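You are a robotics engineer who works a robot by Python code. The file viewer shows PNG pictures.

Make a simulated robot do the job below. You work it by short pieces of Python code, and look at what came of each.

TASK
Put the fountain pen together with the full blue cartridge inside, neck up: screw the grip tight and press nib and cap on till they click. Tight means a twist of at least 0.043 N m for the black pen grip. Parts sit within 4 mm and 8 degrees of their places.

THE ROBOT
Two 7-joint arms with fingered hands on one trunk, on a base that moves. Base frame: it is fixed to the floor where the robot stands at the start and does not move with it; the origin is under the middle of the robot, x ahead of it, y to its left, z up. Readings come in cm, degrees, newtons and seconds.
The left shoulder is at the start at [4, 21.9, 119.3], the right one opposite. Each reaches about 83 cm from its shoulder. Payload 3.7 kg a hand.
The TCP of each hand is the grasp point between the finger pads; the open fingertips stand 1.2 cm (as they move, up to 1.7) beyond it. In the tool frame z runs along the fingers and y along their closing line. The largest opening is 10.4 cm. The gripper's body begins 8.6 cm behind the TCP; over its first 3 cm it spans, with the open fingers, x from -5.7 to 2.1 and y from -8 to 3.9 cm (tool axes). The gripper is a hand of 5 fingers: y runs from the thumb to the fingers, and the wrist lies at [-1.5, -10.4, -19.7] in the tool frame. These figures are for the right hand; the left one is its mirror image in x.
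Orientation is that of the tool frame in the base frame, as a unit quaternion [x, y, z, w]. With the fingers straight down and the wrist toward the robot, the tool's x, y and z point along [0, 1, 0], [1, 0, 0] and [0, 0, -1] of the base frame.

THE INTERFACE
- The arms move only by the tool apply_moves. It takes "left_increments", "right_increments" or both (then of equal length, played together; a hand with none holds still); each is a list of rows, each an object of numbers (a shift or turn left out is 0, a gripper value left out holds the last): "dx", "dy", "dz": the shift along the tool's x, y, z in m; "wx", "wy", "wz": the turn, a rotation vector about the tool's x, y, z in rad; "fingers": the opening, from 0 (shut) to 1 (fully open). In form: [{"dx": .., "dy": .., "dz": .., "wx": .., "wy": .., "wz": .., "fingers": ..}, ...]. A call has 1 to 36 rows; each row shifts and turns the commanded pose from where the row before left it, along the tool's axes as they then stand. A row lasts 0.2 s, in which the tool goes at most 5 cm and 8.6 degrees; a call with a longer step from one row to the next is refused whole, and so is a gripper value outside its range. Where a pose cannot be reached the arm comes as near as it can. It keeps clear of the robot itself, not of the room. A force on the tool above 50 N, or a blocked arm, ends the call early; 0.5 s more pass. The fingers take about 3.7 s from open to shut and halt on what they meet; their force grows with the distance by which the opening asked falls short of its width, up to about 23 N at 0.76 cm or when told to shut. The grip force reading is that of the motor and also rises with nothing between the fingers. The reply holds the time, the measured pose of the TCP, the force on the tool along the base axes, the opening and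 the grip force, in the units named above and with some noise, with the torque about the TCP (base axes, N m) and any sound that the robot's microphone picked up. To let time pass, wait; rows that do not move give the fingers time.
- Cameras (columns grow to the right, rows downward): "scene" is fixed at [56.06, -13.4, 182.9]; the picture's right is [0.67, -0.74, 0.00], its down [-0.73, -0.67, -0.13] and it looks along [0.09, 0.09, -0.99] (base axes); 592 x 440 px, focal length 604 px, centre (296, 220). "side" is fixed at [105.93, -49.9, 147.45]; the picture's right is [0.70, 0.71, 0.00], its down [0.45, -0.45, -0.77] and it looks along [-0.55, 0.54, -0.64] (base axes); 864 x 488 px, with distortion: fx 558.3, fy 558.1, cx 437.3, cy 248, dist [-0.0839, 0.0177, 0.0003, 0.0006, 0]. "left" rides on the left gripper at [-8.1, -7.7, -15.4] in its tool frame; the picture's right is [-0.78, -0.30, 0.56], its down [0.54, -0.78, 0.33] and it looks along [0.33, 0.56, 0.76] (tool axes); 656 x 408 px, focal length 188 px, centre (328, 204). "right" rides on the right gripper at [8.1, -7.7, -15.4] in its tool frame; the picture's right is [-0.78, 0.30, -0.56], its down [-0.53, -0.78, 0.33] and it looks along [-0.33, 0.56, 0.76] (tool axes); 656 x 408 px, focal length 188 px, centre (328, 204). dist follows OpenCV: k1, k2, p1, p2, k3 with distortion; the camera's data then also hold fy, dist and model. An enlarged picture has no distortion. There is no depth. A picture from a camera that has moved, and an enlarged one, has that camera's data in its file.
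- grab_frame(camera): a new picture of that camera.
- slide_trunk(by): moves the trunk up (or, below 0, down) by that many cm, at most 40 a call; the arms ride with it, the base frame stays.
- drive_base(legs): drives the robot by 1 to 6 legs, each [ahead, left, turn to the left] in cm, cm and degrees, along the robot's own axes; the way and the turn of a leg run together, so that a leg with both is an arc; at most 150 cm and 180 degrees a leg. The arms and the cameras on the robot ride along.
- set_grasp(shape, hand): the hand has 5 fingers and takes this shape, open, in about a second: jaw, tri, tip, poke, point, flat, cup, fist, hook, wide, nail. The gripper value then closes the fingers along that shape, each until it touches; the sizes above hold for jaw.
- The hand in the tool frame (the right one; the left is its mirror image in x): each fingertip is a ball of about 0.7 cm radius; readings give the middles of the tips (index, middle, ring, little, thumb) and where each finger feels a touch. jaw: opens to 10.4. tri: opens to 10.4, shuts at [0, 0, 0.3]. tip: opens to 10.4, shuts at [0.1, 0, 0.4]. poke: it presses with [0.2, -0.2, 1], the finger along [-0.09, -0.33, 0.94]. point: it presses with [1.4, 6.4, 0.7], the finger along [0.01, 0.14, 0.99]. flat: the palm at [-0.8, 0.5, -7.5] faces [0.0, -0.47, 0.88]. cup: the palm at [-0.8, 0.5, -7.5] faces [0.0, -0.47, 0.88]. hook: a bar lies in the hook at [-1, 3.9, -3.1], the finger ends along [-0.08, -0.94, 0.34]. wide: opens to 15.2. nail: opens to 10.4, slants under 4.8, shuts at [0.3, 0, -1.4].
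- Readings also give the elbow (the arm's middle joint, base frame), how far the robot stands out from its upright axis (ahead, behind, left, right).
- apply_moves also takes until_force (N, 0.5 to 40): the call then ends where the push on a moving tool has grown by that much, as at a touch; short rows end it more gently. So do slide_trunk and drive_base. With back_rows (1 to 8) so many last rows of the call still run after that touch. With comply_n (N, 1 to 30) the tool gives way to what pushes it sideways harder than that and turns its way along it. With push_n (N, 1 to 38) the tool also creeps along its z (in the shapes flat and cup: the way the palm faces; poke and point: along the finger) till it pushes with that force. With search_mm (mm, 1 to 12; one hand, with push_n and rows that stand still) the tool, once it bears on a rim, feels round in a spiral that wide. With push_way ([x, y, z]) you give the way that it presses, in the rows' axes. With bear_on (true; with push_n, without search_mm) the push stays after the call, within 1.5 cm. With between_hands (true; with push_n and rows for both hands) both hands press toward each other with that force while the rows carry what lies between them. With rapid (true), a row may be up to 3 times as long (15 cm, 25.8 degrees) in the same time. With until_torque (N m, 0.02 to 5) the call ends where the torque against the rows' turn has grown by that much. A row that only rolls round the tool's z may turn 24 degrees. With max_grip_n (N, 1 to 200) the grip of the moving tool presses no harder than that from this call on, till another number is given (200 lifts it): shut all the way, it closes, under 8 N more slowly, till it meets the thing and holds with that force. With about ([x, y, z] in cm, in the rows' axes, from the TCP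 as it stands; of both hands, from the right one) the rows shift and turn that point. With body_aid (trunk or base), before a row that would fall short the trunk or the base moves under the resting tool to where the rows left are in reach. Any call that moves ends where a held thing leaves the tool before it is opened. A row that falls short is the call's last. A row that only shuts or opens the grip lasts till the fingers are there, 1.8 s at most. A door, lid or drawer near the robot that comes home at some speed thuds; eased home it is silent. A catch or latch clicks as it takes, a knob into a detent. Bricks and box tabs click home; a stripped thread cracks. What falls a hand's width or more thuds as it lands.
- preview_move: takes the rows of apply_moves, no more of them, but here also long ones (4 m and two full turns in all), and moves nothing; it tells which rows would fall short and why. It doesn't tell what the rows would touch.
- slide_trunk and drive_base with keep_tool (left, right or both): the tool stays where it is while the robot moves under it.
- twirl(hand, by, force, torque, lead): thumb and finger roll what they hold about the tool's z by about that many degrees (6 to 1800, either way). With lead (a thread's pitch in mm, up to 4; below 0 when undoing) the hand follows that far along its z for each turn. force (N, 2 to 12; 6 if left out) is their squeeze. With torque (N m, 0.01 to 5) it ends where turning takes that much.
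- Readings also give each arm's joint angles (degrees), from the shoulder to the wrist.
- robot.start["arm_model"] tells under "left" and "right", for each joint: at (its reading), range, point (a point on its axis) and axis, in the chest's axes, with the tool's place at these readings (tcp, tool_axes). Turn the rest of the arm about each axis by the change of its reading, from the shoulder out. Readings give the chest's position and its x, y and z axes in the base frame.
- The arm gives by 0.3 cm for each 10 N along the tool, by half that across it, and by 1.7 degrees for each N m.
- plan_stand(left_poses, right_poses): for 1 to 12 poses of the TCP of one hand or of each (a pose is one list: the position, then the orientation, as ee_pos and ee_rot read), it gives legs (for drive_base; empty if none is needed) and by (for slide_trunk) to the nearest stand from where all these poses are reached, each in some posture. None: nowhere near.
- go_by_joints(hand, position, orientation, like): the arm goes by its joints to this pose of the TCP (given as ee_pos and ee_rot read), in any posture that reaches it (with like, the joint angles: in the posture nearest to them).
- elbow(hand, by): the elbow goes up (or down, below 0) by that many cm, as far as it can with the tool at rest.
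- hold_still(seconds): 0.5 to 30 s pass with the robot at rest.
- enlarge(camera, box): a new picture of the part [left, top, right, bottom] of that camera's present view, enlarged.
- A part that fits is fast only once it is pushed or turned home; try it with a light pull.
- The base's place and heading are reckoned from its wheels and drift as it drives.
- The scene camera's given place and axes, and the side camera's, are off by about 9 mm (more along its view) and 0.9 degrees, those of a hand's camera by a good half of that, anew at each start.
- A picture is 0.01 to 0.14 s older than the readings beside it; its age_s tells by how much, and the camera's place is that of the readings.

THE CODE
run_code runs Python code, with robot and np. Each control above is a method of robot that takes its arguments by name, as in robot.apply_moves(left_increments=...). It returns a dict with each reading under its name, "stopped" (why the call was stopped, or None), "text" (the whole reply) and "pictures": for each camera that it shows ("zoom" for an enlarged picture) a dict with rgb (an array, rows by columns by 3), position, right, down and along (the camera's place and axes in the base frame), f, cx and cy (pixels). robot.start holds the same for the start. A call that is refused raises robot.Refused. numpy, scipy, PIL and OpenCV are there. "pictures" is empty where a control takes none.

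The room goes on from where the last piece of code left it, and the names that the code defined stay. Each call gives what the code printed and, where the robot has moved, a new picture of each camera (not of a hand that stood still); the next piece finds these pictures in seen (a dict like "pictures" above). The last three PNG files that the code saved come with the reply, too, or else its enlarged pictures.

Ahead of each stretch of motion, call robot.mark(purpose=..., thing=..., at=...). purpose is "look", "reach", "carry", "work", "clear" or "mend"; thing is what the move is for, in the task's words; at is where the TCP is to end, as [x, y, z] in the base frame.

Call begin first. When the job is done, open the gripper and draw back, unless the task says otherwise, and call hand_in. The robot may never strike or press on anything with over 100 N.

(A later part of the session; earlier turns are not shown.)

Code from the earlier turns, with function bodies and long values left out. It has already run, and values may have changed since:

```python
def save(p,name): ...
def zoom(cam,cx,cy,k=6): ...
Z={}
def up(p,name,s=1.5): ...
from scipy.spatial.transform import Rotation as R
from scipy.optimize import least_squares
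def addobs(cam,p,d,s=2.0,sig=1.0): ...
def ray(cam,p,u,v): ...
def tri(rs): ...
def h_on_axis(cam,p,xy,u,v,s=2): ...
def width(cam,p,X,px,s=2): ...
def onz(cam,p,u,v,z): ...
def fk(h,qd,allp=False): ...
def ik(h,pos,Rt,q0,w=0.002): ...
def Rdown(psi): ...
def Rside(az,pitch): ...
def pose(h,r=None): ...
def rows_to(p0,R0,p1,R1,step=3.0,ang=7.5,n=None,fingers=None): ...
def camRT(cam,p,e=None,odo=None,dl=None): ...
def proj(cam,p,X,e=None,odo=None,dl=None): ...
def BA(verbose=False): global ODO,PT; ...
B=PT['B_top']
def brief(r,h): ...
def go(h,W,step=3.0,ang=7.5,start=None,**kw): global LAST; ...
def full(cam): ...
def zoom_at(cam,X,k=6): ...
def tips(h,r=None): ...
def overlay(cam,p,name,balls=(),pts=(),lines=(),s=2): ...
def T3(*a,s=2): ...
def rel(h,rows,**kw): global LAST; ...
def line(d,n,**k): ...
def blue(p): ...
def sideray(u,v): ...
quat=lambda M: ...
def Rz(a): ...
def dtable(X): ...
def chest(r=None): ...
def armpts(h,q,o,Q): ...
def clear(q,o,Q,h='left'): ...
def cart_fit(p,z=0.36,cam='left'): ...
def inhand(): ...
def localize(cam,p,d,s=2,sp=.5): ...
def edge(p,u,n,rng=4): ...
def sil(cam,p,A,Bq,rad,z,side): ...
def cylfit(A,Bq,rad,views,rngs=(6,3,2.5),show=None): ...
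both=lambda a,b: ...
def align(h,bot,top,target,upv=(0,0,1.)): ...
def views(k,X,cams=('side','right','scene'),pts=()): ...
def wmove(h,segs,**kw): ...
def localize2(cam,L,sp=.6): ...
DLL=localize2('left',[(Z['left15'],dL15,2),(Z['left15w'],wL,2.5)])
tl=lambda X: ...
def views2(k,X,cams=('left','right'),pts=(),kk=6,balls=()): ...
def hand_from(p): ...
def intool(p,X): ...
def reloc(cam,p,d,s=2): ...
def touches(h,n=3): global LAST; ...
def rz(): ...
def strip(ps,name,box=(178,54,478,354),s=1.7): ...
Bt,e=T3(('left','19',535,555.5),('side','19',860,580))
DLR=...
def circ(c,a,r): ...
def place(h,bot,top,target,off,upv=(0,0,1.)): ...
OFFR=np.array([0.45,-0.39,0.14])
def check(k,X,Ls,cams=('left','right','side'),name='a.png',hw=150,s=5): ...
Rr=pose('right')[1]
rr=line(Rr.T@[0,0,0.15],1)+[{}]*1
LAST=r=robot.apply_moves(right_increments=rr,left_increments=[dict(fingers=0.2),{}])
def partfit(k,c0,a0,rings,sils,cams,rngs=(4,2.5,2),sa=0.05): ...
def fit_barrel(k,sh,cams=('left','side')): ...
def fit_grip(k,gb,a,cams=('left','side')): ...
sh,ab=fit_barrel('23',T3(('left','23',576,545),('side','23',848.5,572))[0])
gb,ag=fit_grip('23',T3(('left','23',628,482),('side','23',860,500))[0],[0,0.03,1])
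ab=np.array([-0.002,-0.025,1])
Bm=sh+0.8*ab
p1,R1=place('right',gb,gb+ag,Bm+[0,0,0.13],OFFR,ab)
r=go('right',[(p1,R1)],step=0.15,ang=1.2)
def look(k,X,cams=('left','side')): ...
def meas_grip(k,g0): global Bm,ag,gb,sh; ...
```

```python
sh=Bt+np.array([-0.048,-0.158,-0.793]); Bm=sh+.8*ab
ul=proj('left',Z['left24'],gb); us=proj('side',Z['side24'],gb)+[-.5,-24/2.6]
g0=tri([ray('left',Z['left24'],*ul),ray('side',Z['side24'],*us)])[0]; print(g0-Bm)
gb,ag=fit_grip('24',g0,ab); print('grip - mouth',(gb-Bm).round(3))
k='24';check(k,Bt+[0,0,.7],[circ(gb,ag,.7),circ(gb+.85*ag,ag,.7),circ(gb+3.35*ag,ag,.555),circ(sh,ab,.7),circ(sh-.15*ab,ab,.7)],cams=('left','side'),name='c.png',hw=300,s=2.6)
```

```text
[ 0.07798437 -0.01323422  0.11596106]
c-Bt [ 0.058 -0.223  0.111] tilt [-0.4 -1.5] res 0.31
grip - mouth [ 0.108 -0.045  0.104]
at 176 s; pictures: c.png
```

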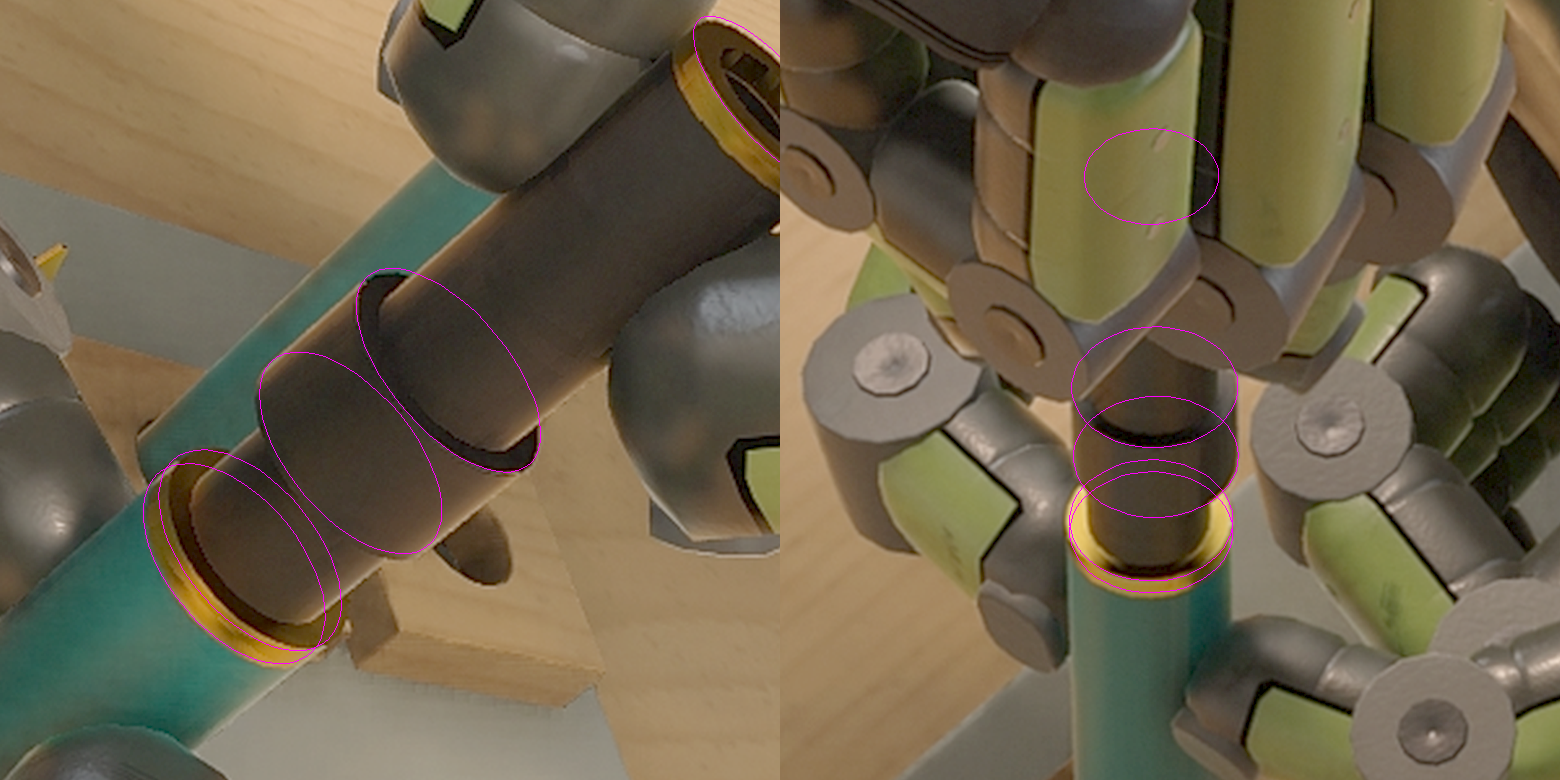

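```python
sh=sh+[-.01,-.035,0]; Bm=sh+.8*ab
pa=np.array(LAST['right_ee_pos'])
r=wmove('right',[([-0.09,0.01,0],2),([0,0.02,-1.0],10)],until_force=2)
g0=gb+np.array(r['right_ee_pos'])-pa
def meas_grip(k,g0):
    global gb,ag
    look(k,B+[0,0,.7]); gb,ag=fit_grip(k,g0,ab); print('grip - mouth',(gb-Bm).round(3))
    check(k,Bt+[0,0,.7],[circ(gb,ag,.7),circ(gb+.85*ag,ag,.7),circ(gb+3.35*ag,ag,.555),circ(sh,ab,.7),circ(sh-.15*ab,ab,.7)],cams=('left','side'),name='c.png',hw=300,s=2.6)
meas_grip('25',g0)
```

```text
stopped: stopped in row 11 (right hand): the force on the tool changed by as much as was asked; the commanded pose now lies on the row's line, as far along as the tool got | t 178.7
  right ee_pos [70.6, -14.3, 96.83]
  right ee_rot [0.5, 0.863, 0.067, 0.004]
  right force [-1.2, -0.1, 2.3]
  right moment [0.0, 0.01, -0.01]
  right opening 0.17
  right finger_force 4.3
  right joint angles [82.0, 49.8, -93.7, 117.3, -130.7, 50.0, -126.6]
  index,thumb [0.11, 1.08, 0.52] [-0.01, -1.06, 0.3]
  * left_touch: [[-0.27, 0.63, -1.33], -, -, -, [-0.26, -0.82, -1.32]]
  * right_touch: [[0.15, 0.49, 0.5], -, -, -, [0.14, -0.53, 0.34]]
  * right joints allow a turn about the tool's z of: [320.0, -20.0]
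  * stopped in row 11 (right hand): the force on the tool changed by as much as was asked; the commanded pose now lies on the row's line, as far along as the tool got
c-Bt [-0.097 -0.092 -0.386] tilt [-1. -1.] res 0.4
grip - mouth [-0.038  0.121 -0.393]
at 179 s; pictures: scene, right, side, c.png
```

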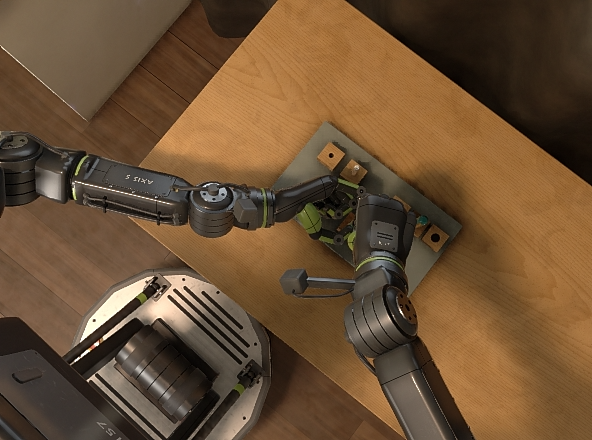

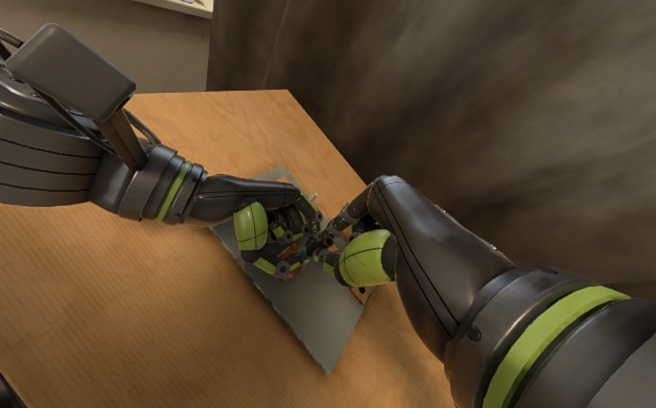

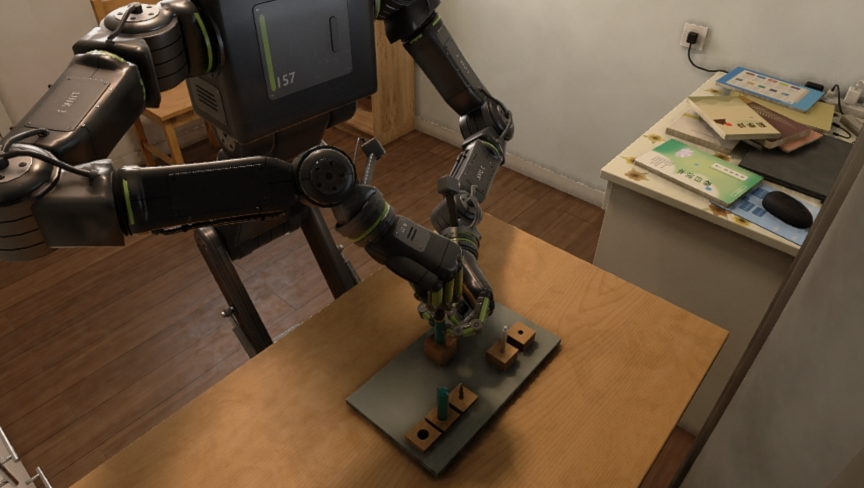

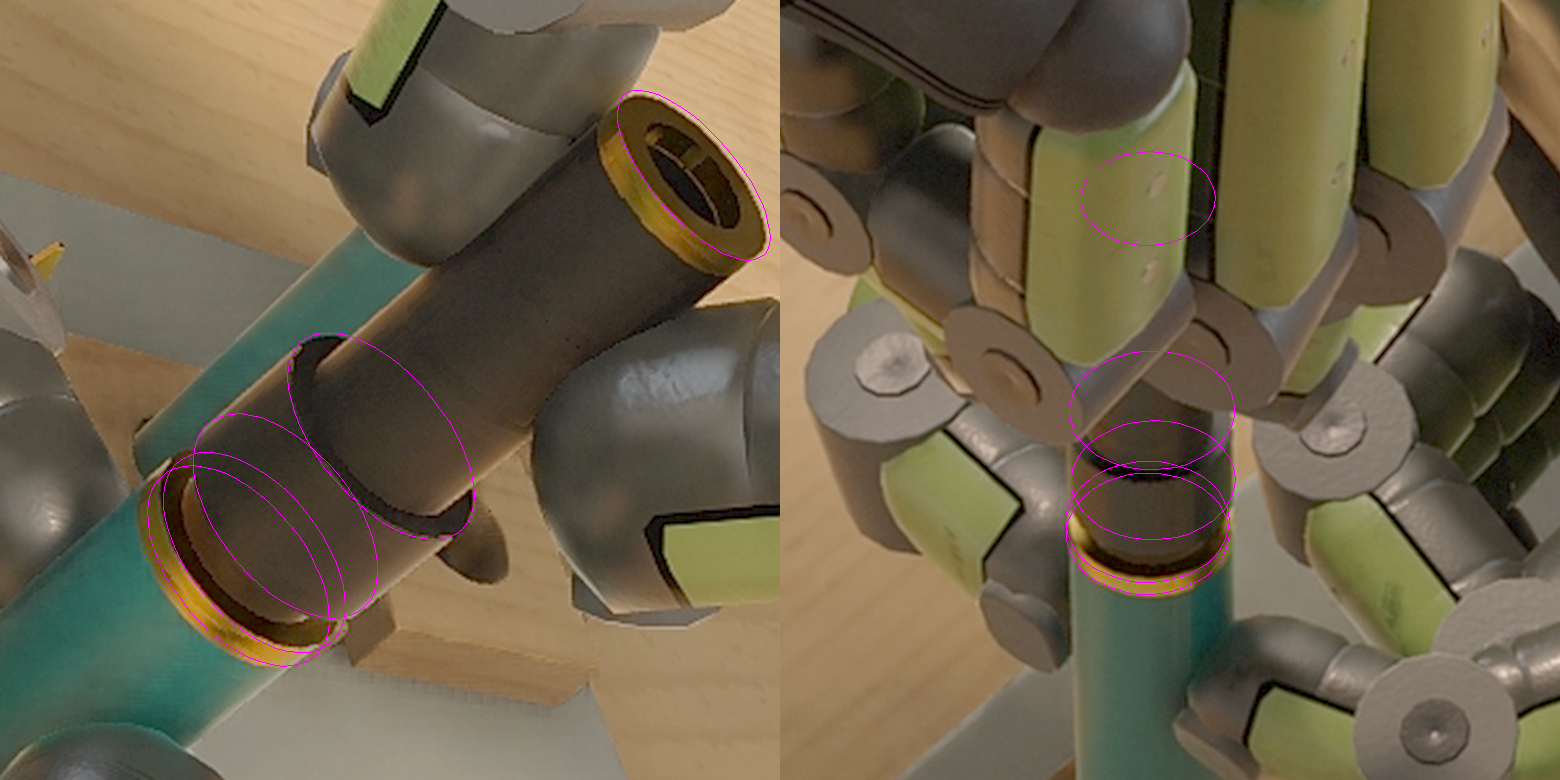

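```python
gb=gb+np.array([.04,-.03,-.04]); ag=np.array([-0.005,-0.02,1.]); ag/=np.linalg.norm(ag)
def tilted(Rm,a):
    c=np.cross([0,0,1.],a/np.linalg.norm(a)); return R.from_rotvec(c).as_matrix()@Rm
RT=tilted(Rdown(33),ag)
p0,R0=pose('right'); print('axis in tool now',((gb+2.45*ag+OFFR-p0)@R0).round(2))
pT=gb+2.45*ag+OFFR-RT@[0.08,-0.06,0.42]
robot.mark(purpose='work',thing='black pen grip',at=pT.round(1).tolist())
rows=[dict(fingers=0.16)]+rows_to(p0,R0,pT,RT,step=.2,ang=2)
r=rel('right',rows); print(pT)
views2('26',B+[0,0,1],cams=('left','right','side'))
```

```text
axis in tool now [0.04 0.05 0.22]
stopped: None | t 180.7
  right ee_pos [70.66, -14.41, 97.14]
  right ee_rot [0.474, 0.88, 0.011, -0.002]
  right force [-0.1, 0.4, 0.8]
  right moment [-0.03, -0.01, 0.04]
  right opening 1.5
  right finger_force 0.0
  right joint angles [86.1, 46.5, -95.2, 113.6, -121.1, 53.6, -135.2]
  index,thumb [-0.01, 1.68, 0.39] [-0.03, -1.73, 0.24]
  * left_touch: [[-0.32, 0.57, -1.25], -, -, -, [-0.32, -0.78, -1.34]]
  * right joints allow a turn about the tool's z of: [330.0, -20.0]
[ 70.73151085 -14.26268446  97.03901139]
at 181 s; pictures: scene, right, side, a.png, b.png, c.png
```

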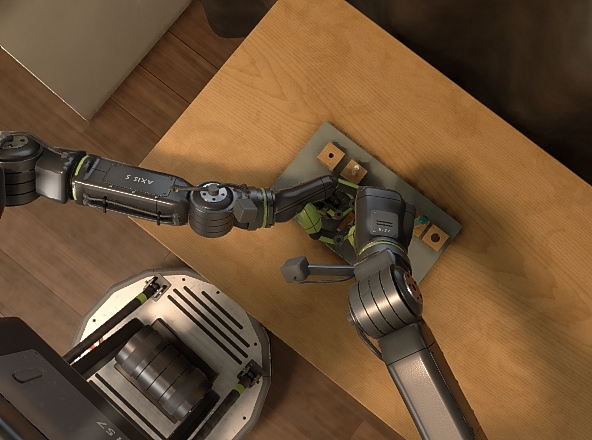

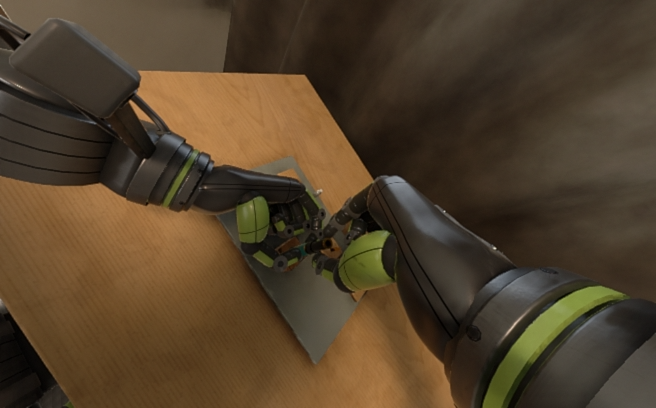

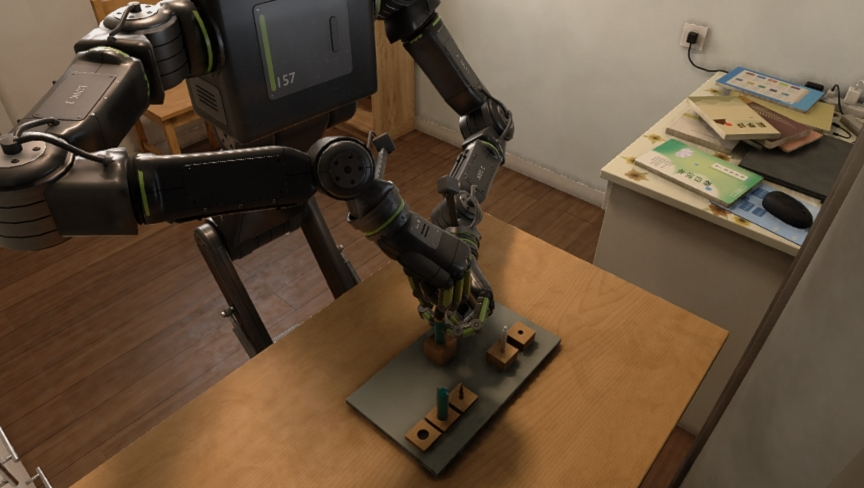

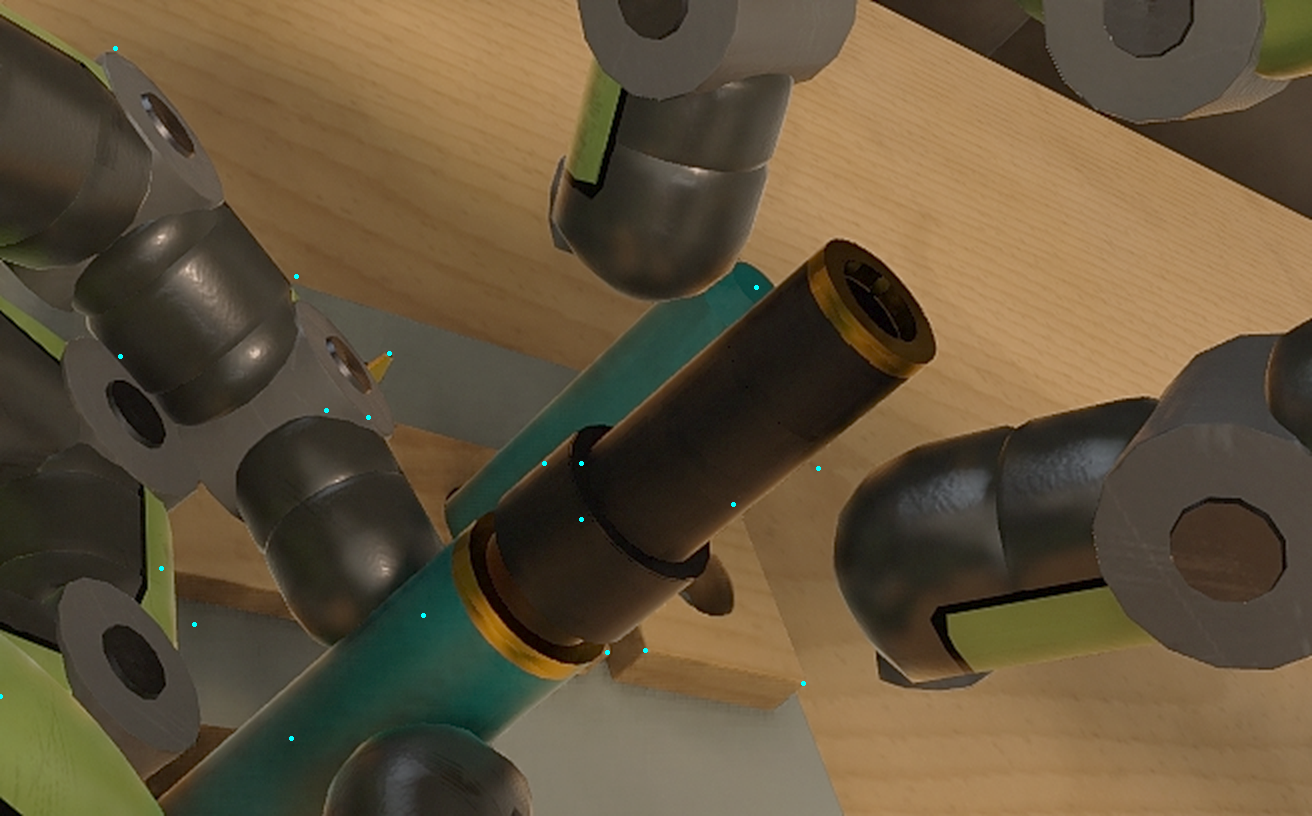

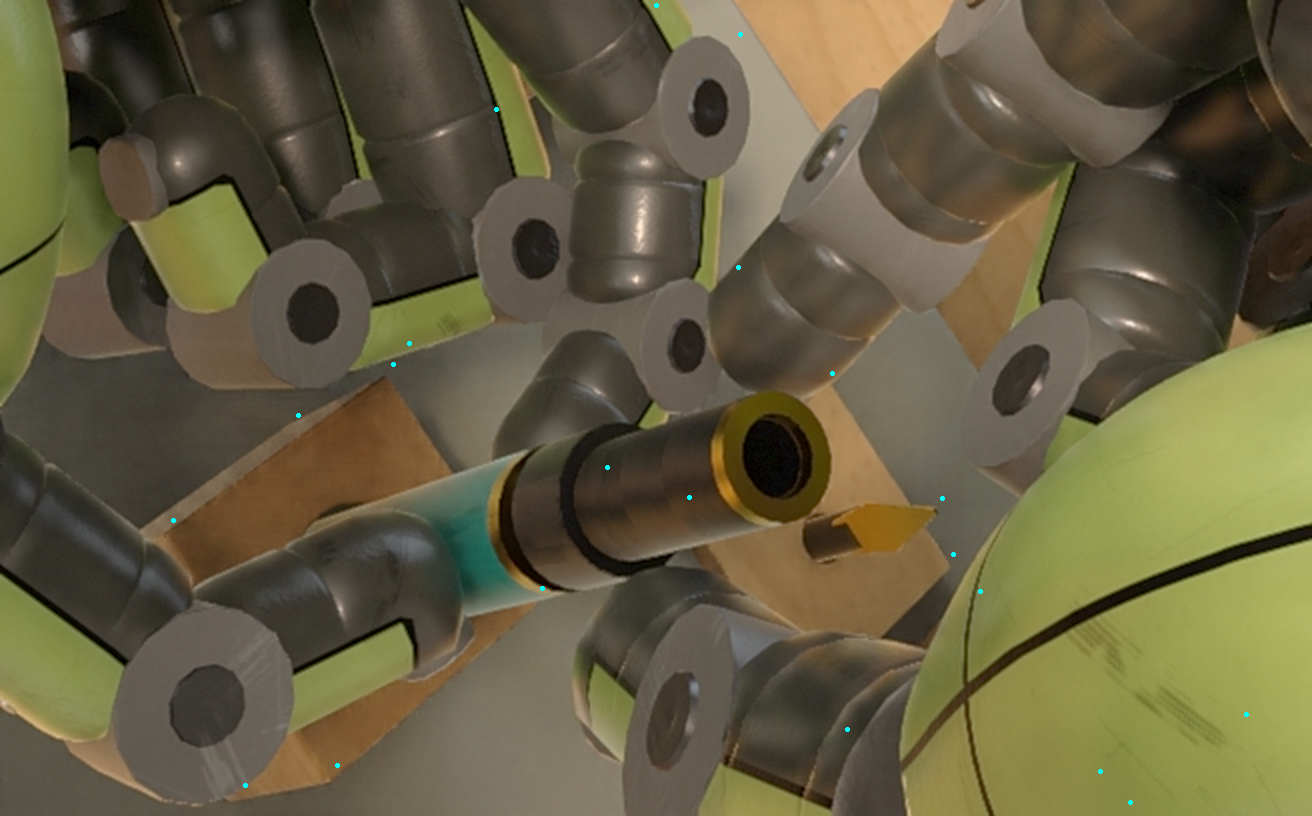

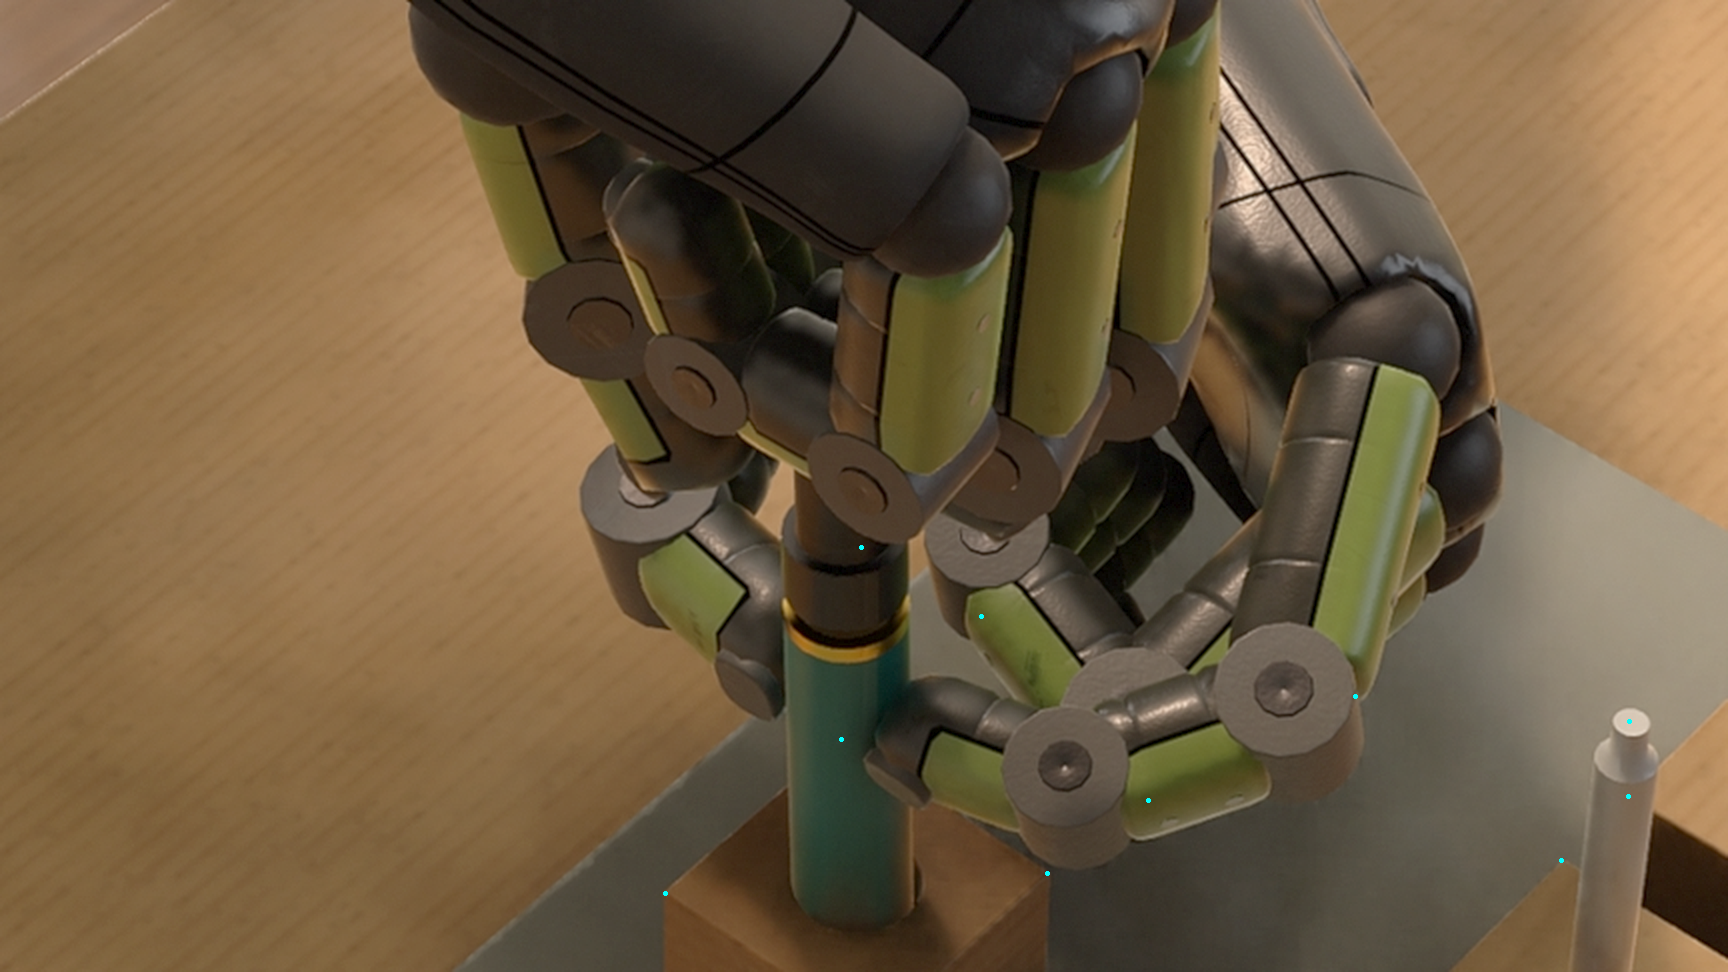

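```python
for n,a,b in [('Lidx',(350,362),(1064,765)),('Lpip',(169,125),(1283,689))]:
    PT[n],e=T3(('left','26')+a,('side','26')+b); print(n,e)
reloc('right',Z['right26'],dict(Lidx=(686,345),Lpip=(709,108),N_top=(935,510),N_pm=(950,567),Bb_pp=(387,377)))
gt,e=T3(('left','26',880,301),('right','26',777,457)); print('top',gt-Bt,e,intool(Z['right26'],gt))
gf,e=T3(('left','26',640,502),('side','26',846,530)); print('flange',gf-Bt,e,intool(Z['right26'],gf))
print(np.array(LAST['right_ee_pos'])-hand_from(Z['right26'])[0])
```

```text
Lidx [0.003, 0.003]
Lpip [0.005, 0.005]
right change [ 0.22 -0.09 -0.05] [ 0.11 -0.31 -0.17] res 47.0
top [-0.03737043 -0.34125529  2.88797535] [0.006, 0.006] [ 0.13  0.03 -0.35]
flange [-0.0448258  -0.22236829  0.40715658] [0.012, 0.012] [0.18 0.07 2.13]
[ 0.39394571 -0.29459985  0.14856712]
at 181 s; pictures: none, as the robot has not moved
```

```python
r=rel('left',[dict(fingers=0),{}],max_grip_n=13)
LAST=r=robot.twirl(hand='right',by=720,force=8,torque=0.06,lead=2.5); brief(r,'right'); brief(r,'left')
views2('27',B+[0,0,1],cams=('left','right','side'))
```

```text
stopped: None | t 181.9
  left ee_pos [70.84, -15.28, 91.72]
  left ee_rot [0.521, 0.598, -0.397, 0.462]
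  left force [0.7, 1.1, 0.2]
  left moment [-0.01, -0.04, -0.03]
  left opening 0.7
  left finger_force 12.9
  left joint angles [31.5, 22.0, -65.4, 96.1, -16.2, -20.9, 135.7]
  index,thumb [-0.35, 1.03, -1.41] [-0.19, -1.32, -1.5]
  * left_mean force: [0.26, 0.47, 0.01]
  * left_touch: [[-0.11, 0.41, -0.99], -, -, -, [-0.26, -0.77, -1.2]]
  * right_mean force: [0.24, -0.03, 0.01]
  * left joints allow a turn about the tool's z of: [330.0, -180.0]
stopped: None | t 217.9
  right ee_pos [70.73, -14.5, 96.7]
  right ee_rot [0.475, 0.88, 0.011, -0.002]
  right force [0.0, -0.4, 0.6]
  right moment [0.01, 0.02, -0.01]
  right opening 0.95
  right finger_force 0.0
  right joint angles [85.5, 46.4, -95.4, 113.6, -121.9, 53.3, -134.8]
  index,thumb [0.4, 1.28, 0.48] [-0.42, -1.61, 0.37]
  * left_mean force: [1.91, 1.91, 0.47]
  * left_touch: [[-0.76, 0.59, -1.23], -, -, -, [-0.73, -0.8, -1.28]]
  * right_mean force: [-0.25, -0.43, 0.26]
  * fingers rolled: 717.0
  * strokes: 17
stopped: None | t 217.9
  left ee_pos [70.85, -15.25, 91.58]
  left ee_rot [0.522, 0.598, -0.397, 0.461]
  left force [1.1, 2.3, 0.0]
  left moment [-0.02, -0.02, -0.04]
  left opening 0.71
  left finger_force 12.7
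  left joint angles [31.4, 22.0, -65.4, 96.1, -16.2, -20.8, 135.7]
  index,thumb [-0.73, 0.99, -1.36] [-0.52, -1.18, -1.44]
  * left_mean force: [1.91, 1.91, 0.47]
  * left_touch: [[-0.76, 0.59, -1.23], -, -, -, [-0.73, -0.8, -1.28]]
  * right_mean force: [-0.25, -0.43, 0.26]
  * fingers rolled: 717.0
  * strokes: 17
at 218 s; pictures: scene, right, side, a.png, b.png, c.png
```

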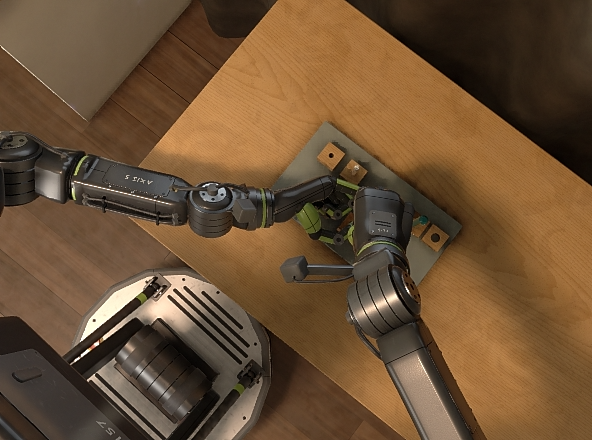

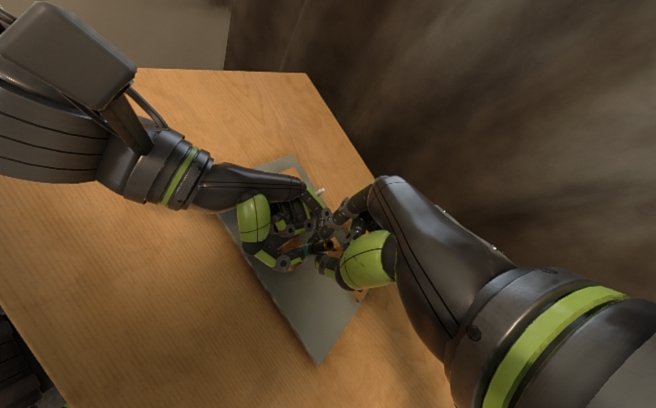

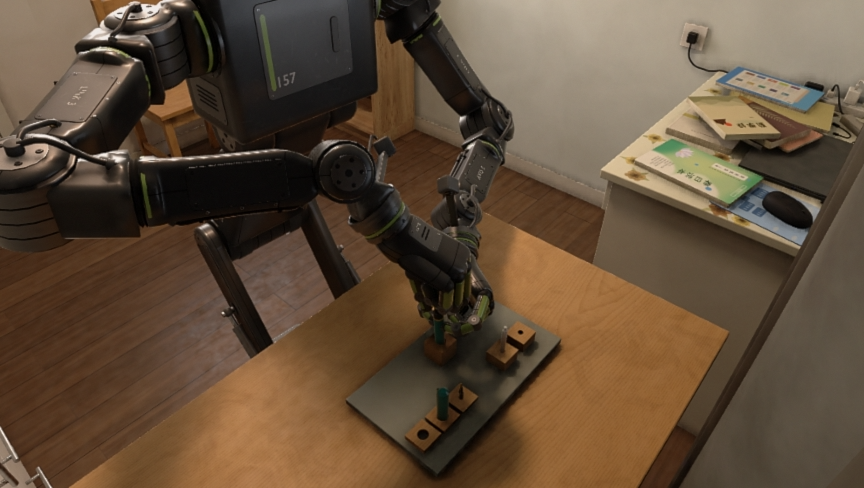

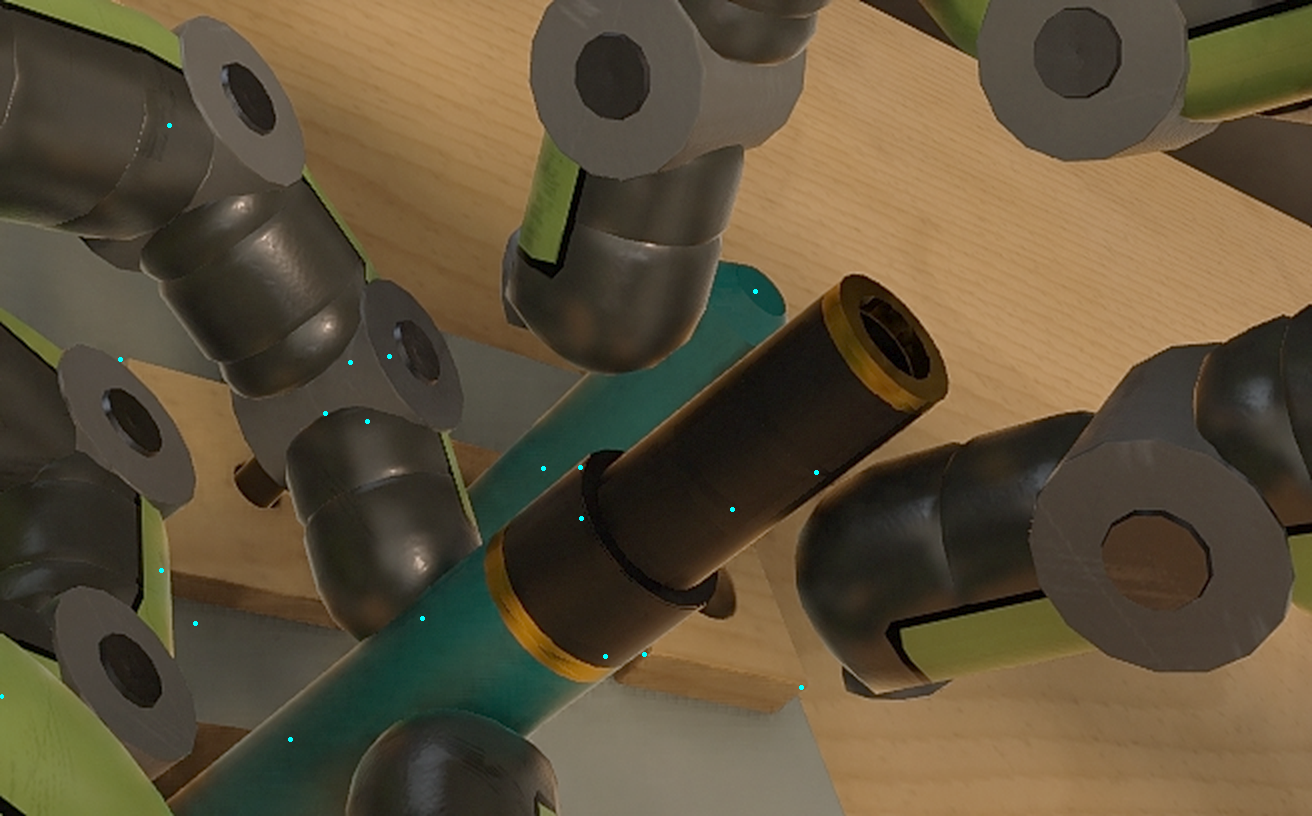

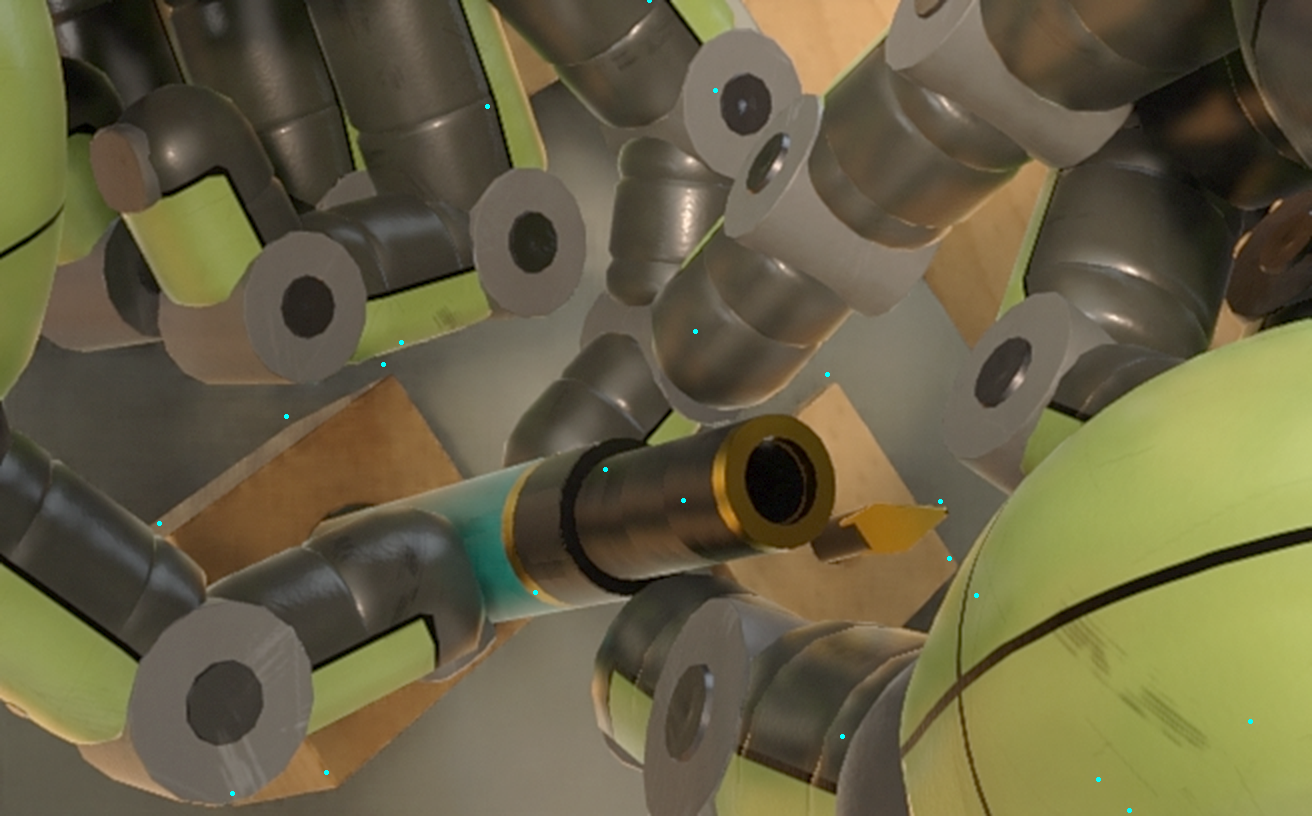

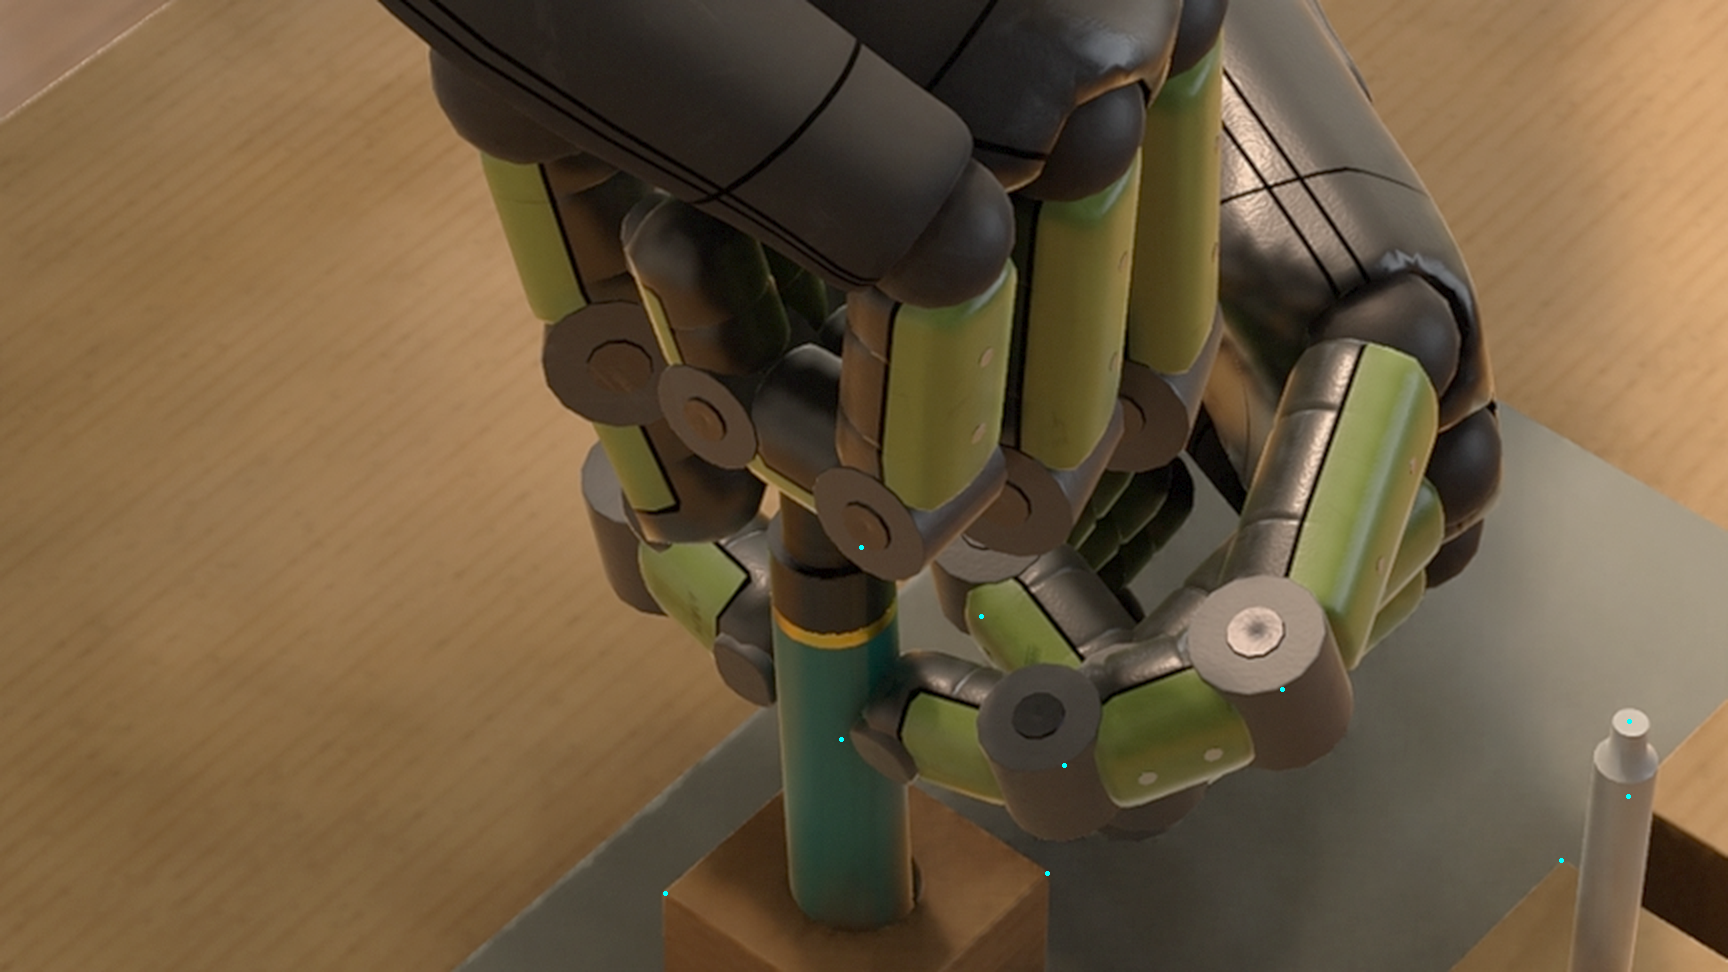

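```python
print(r['text'][-330:])
def mom(n,sec=0.5):
    global LAST
    A=[];F_=[]
    for i in range(n):
        LAST=robot.hold_still(seconds=sec); A.append(LAST['right_moment']+LAST['left_moment']); F_.append(LAST['right_mean force']+LAST['left_mean force'])
        if LAST.get('heard'): print('HEARD',LAST['heard'])
    A=np.array(A); print('M right,left',A.mean(0).round(3),'sd',A.std(0).round(3),'F',np.mean(F_,0).round(2)); return A.mean(0),np.mean(F_,0)
M0,F0=mom(12); print([k for k in LAST if k not in robot.start])
gt,e=T3(('left','27',894,338),('right','27',781,481)); 
sh,e=T3(('left','27',566,600),('side','27',836,594)); print('shoulder',sh-Bt,e,'top',gt-Bt)
```

```text
, -134.8]
right_elbow: [49.7, -48.14, 119.81]
trunk travel left (down, up): [-45.6, 1.5]
robot x, y, heading: [22.22, -4.99, 0.6]
stands out: [53.8, 30.1, 39.3, 50.0]
chest position: [22.36, -4.92, 121.94]
chest axes: [[0.9999, 0.0101, -0.0026], [-0.0101, 0.9999, 0.0001], [0.0026, -0.0001, 1.0]]
fingers rolled: 717.0
strokes: 17
M right,left [ 0.003  0.009 -0.01  -0.045  0.007 -0.02 ] sd [0.026 0.017 0.016 0.014 0.014 0.019] F [ 0.09 -0.05  0.02  0.79  3.34  0.03]
['left_mean force', 'left_touch', 'right_mean force']
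shoulder [-0.18053751 -0.29035158 -0.65546501] [0.058, 0.058] top [-0.25247637 -0.52173055  2.76963787]
at 224 s; pictures: scene, right, side
```

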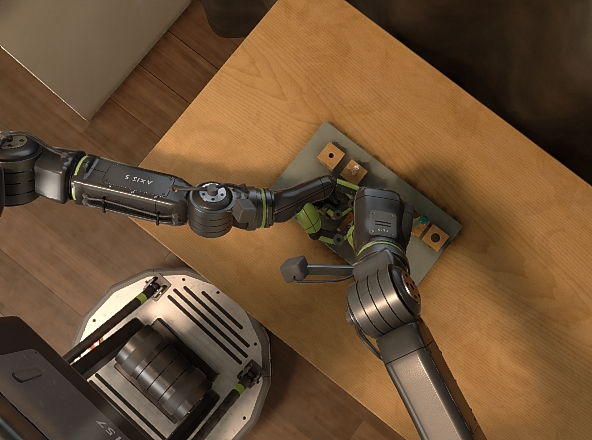

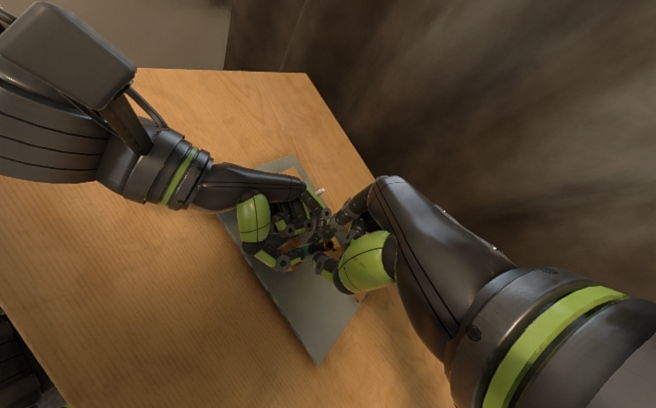

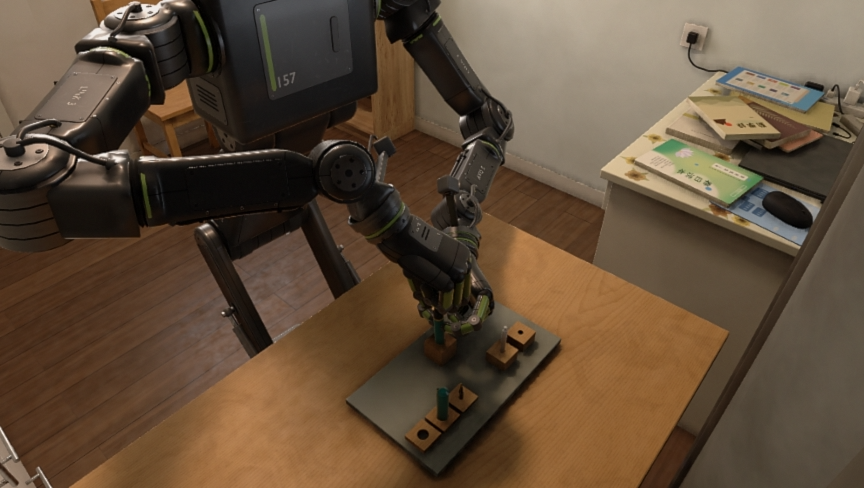

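```python
OFFR=np.array([0.42,-0.35,0.14])
RT=Rdown(48); pT=np.array([Bt[0],Bt[1],95.95])+OFFR-RT@[0.06,-0.06,0.42]
p0,R0=pose('right')
rr=[dict(fingers=0.17)]+rows_to(p0,R0,pT,RT,n=3)
ll=[dict(fingers=0.19)]+line([0.0,0.12,0.17],3)
t=robot.preview_move(right_increments=rr+[dict(wz=0.14)]*6,left_increments=ll+[{}]*6)['text']; print(t.split('\n')[0])
robot.mark(purpose='work',thing='black pen grip',at=pT.round(1).tolist())
LAST=r=robot.apply_moves(right_increments=rr,left_increments=ll); brief(r,'right'); brief(r,'left'); print(pT)
T=tips('right');TL=tips('left')
look('28',B+[0,0,0],cams=('left','right','side'))
for c,n in zip(('left','right','side'),'abc'): overlay(c,Z[c+'28'],n+'.png',[],[PT[k] for k in PT if k[0]!='L'])
```

```text
every row is in reach
stopped: None | t 226.0
  right ee_pos [70.8, -13.87, 96.36]
  right ee_rot [0.359, 0.933, 0.002, -0.001]
  right force [0.5, -0.4, -0.3]
  right moment [0.01, 0.01, 0.03]
  right opening 1.47
  right finger_force 0.0
  right joint angles [86.7, 45.8, -96.4, 108.4, -107.9, 47.0, -158.4]
  index,thumb [0.09, 1.67, 0.37] [0.05, -1.8, 0.32]
  * left joints allow a turn about the tool's z of: [330.0, -180.0]
  * right joints allow a turn about the tool's z of: [340.0, 0.0]
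stopped: None | t 226.0
  left ee_pos [70.95, -15.54, 91.68]
  left ee_rot [0.522, 0.598, -0.397, 0.462]
  left force [-0.1, -0.4, 0.0]
  left moment [-0.01, 0.02, 0.01]
  left opening 1.96
  left finger_force 0.0
  left joint angles [31.5, 21.7, -65.4, 95.8, -16.2, -20.8, 135.6]
  index,thumb [-0.39, 1.67, -1.27] [-0.27, -1.74, -1.5]
  * left joints allow a turn about the tool's z of: [330.0, -180.0]
  * right joints allow a turn about the tool's z of: [340.0, 0.0]
[ 70.76394419 -14.00430717  96.51      ]
at 226 s; pictures: scene, right, left, side, a.png, b.png, c.png
```

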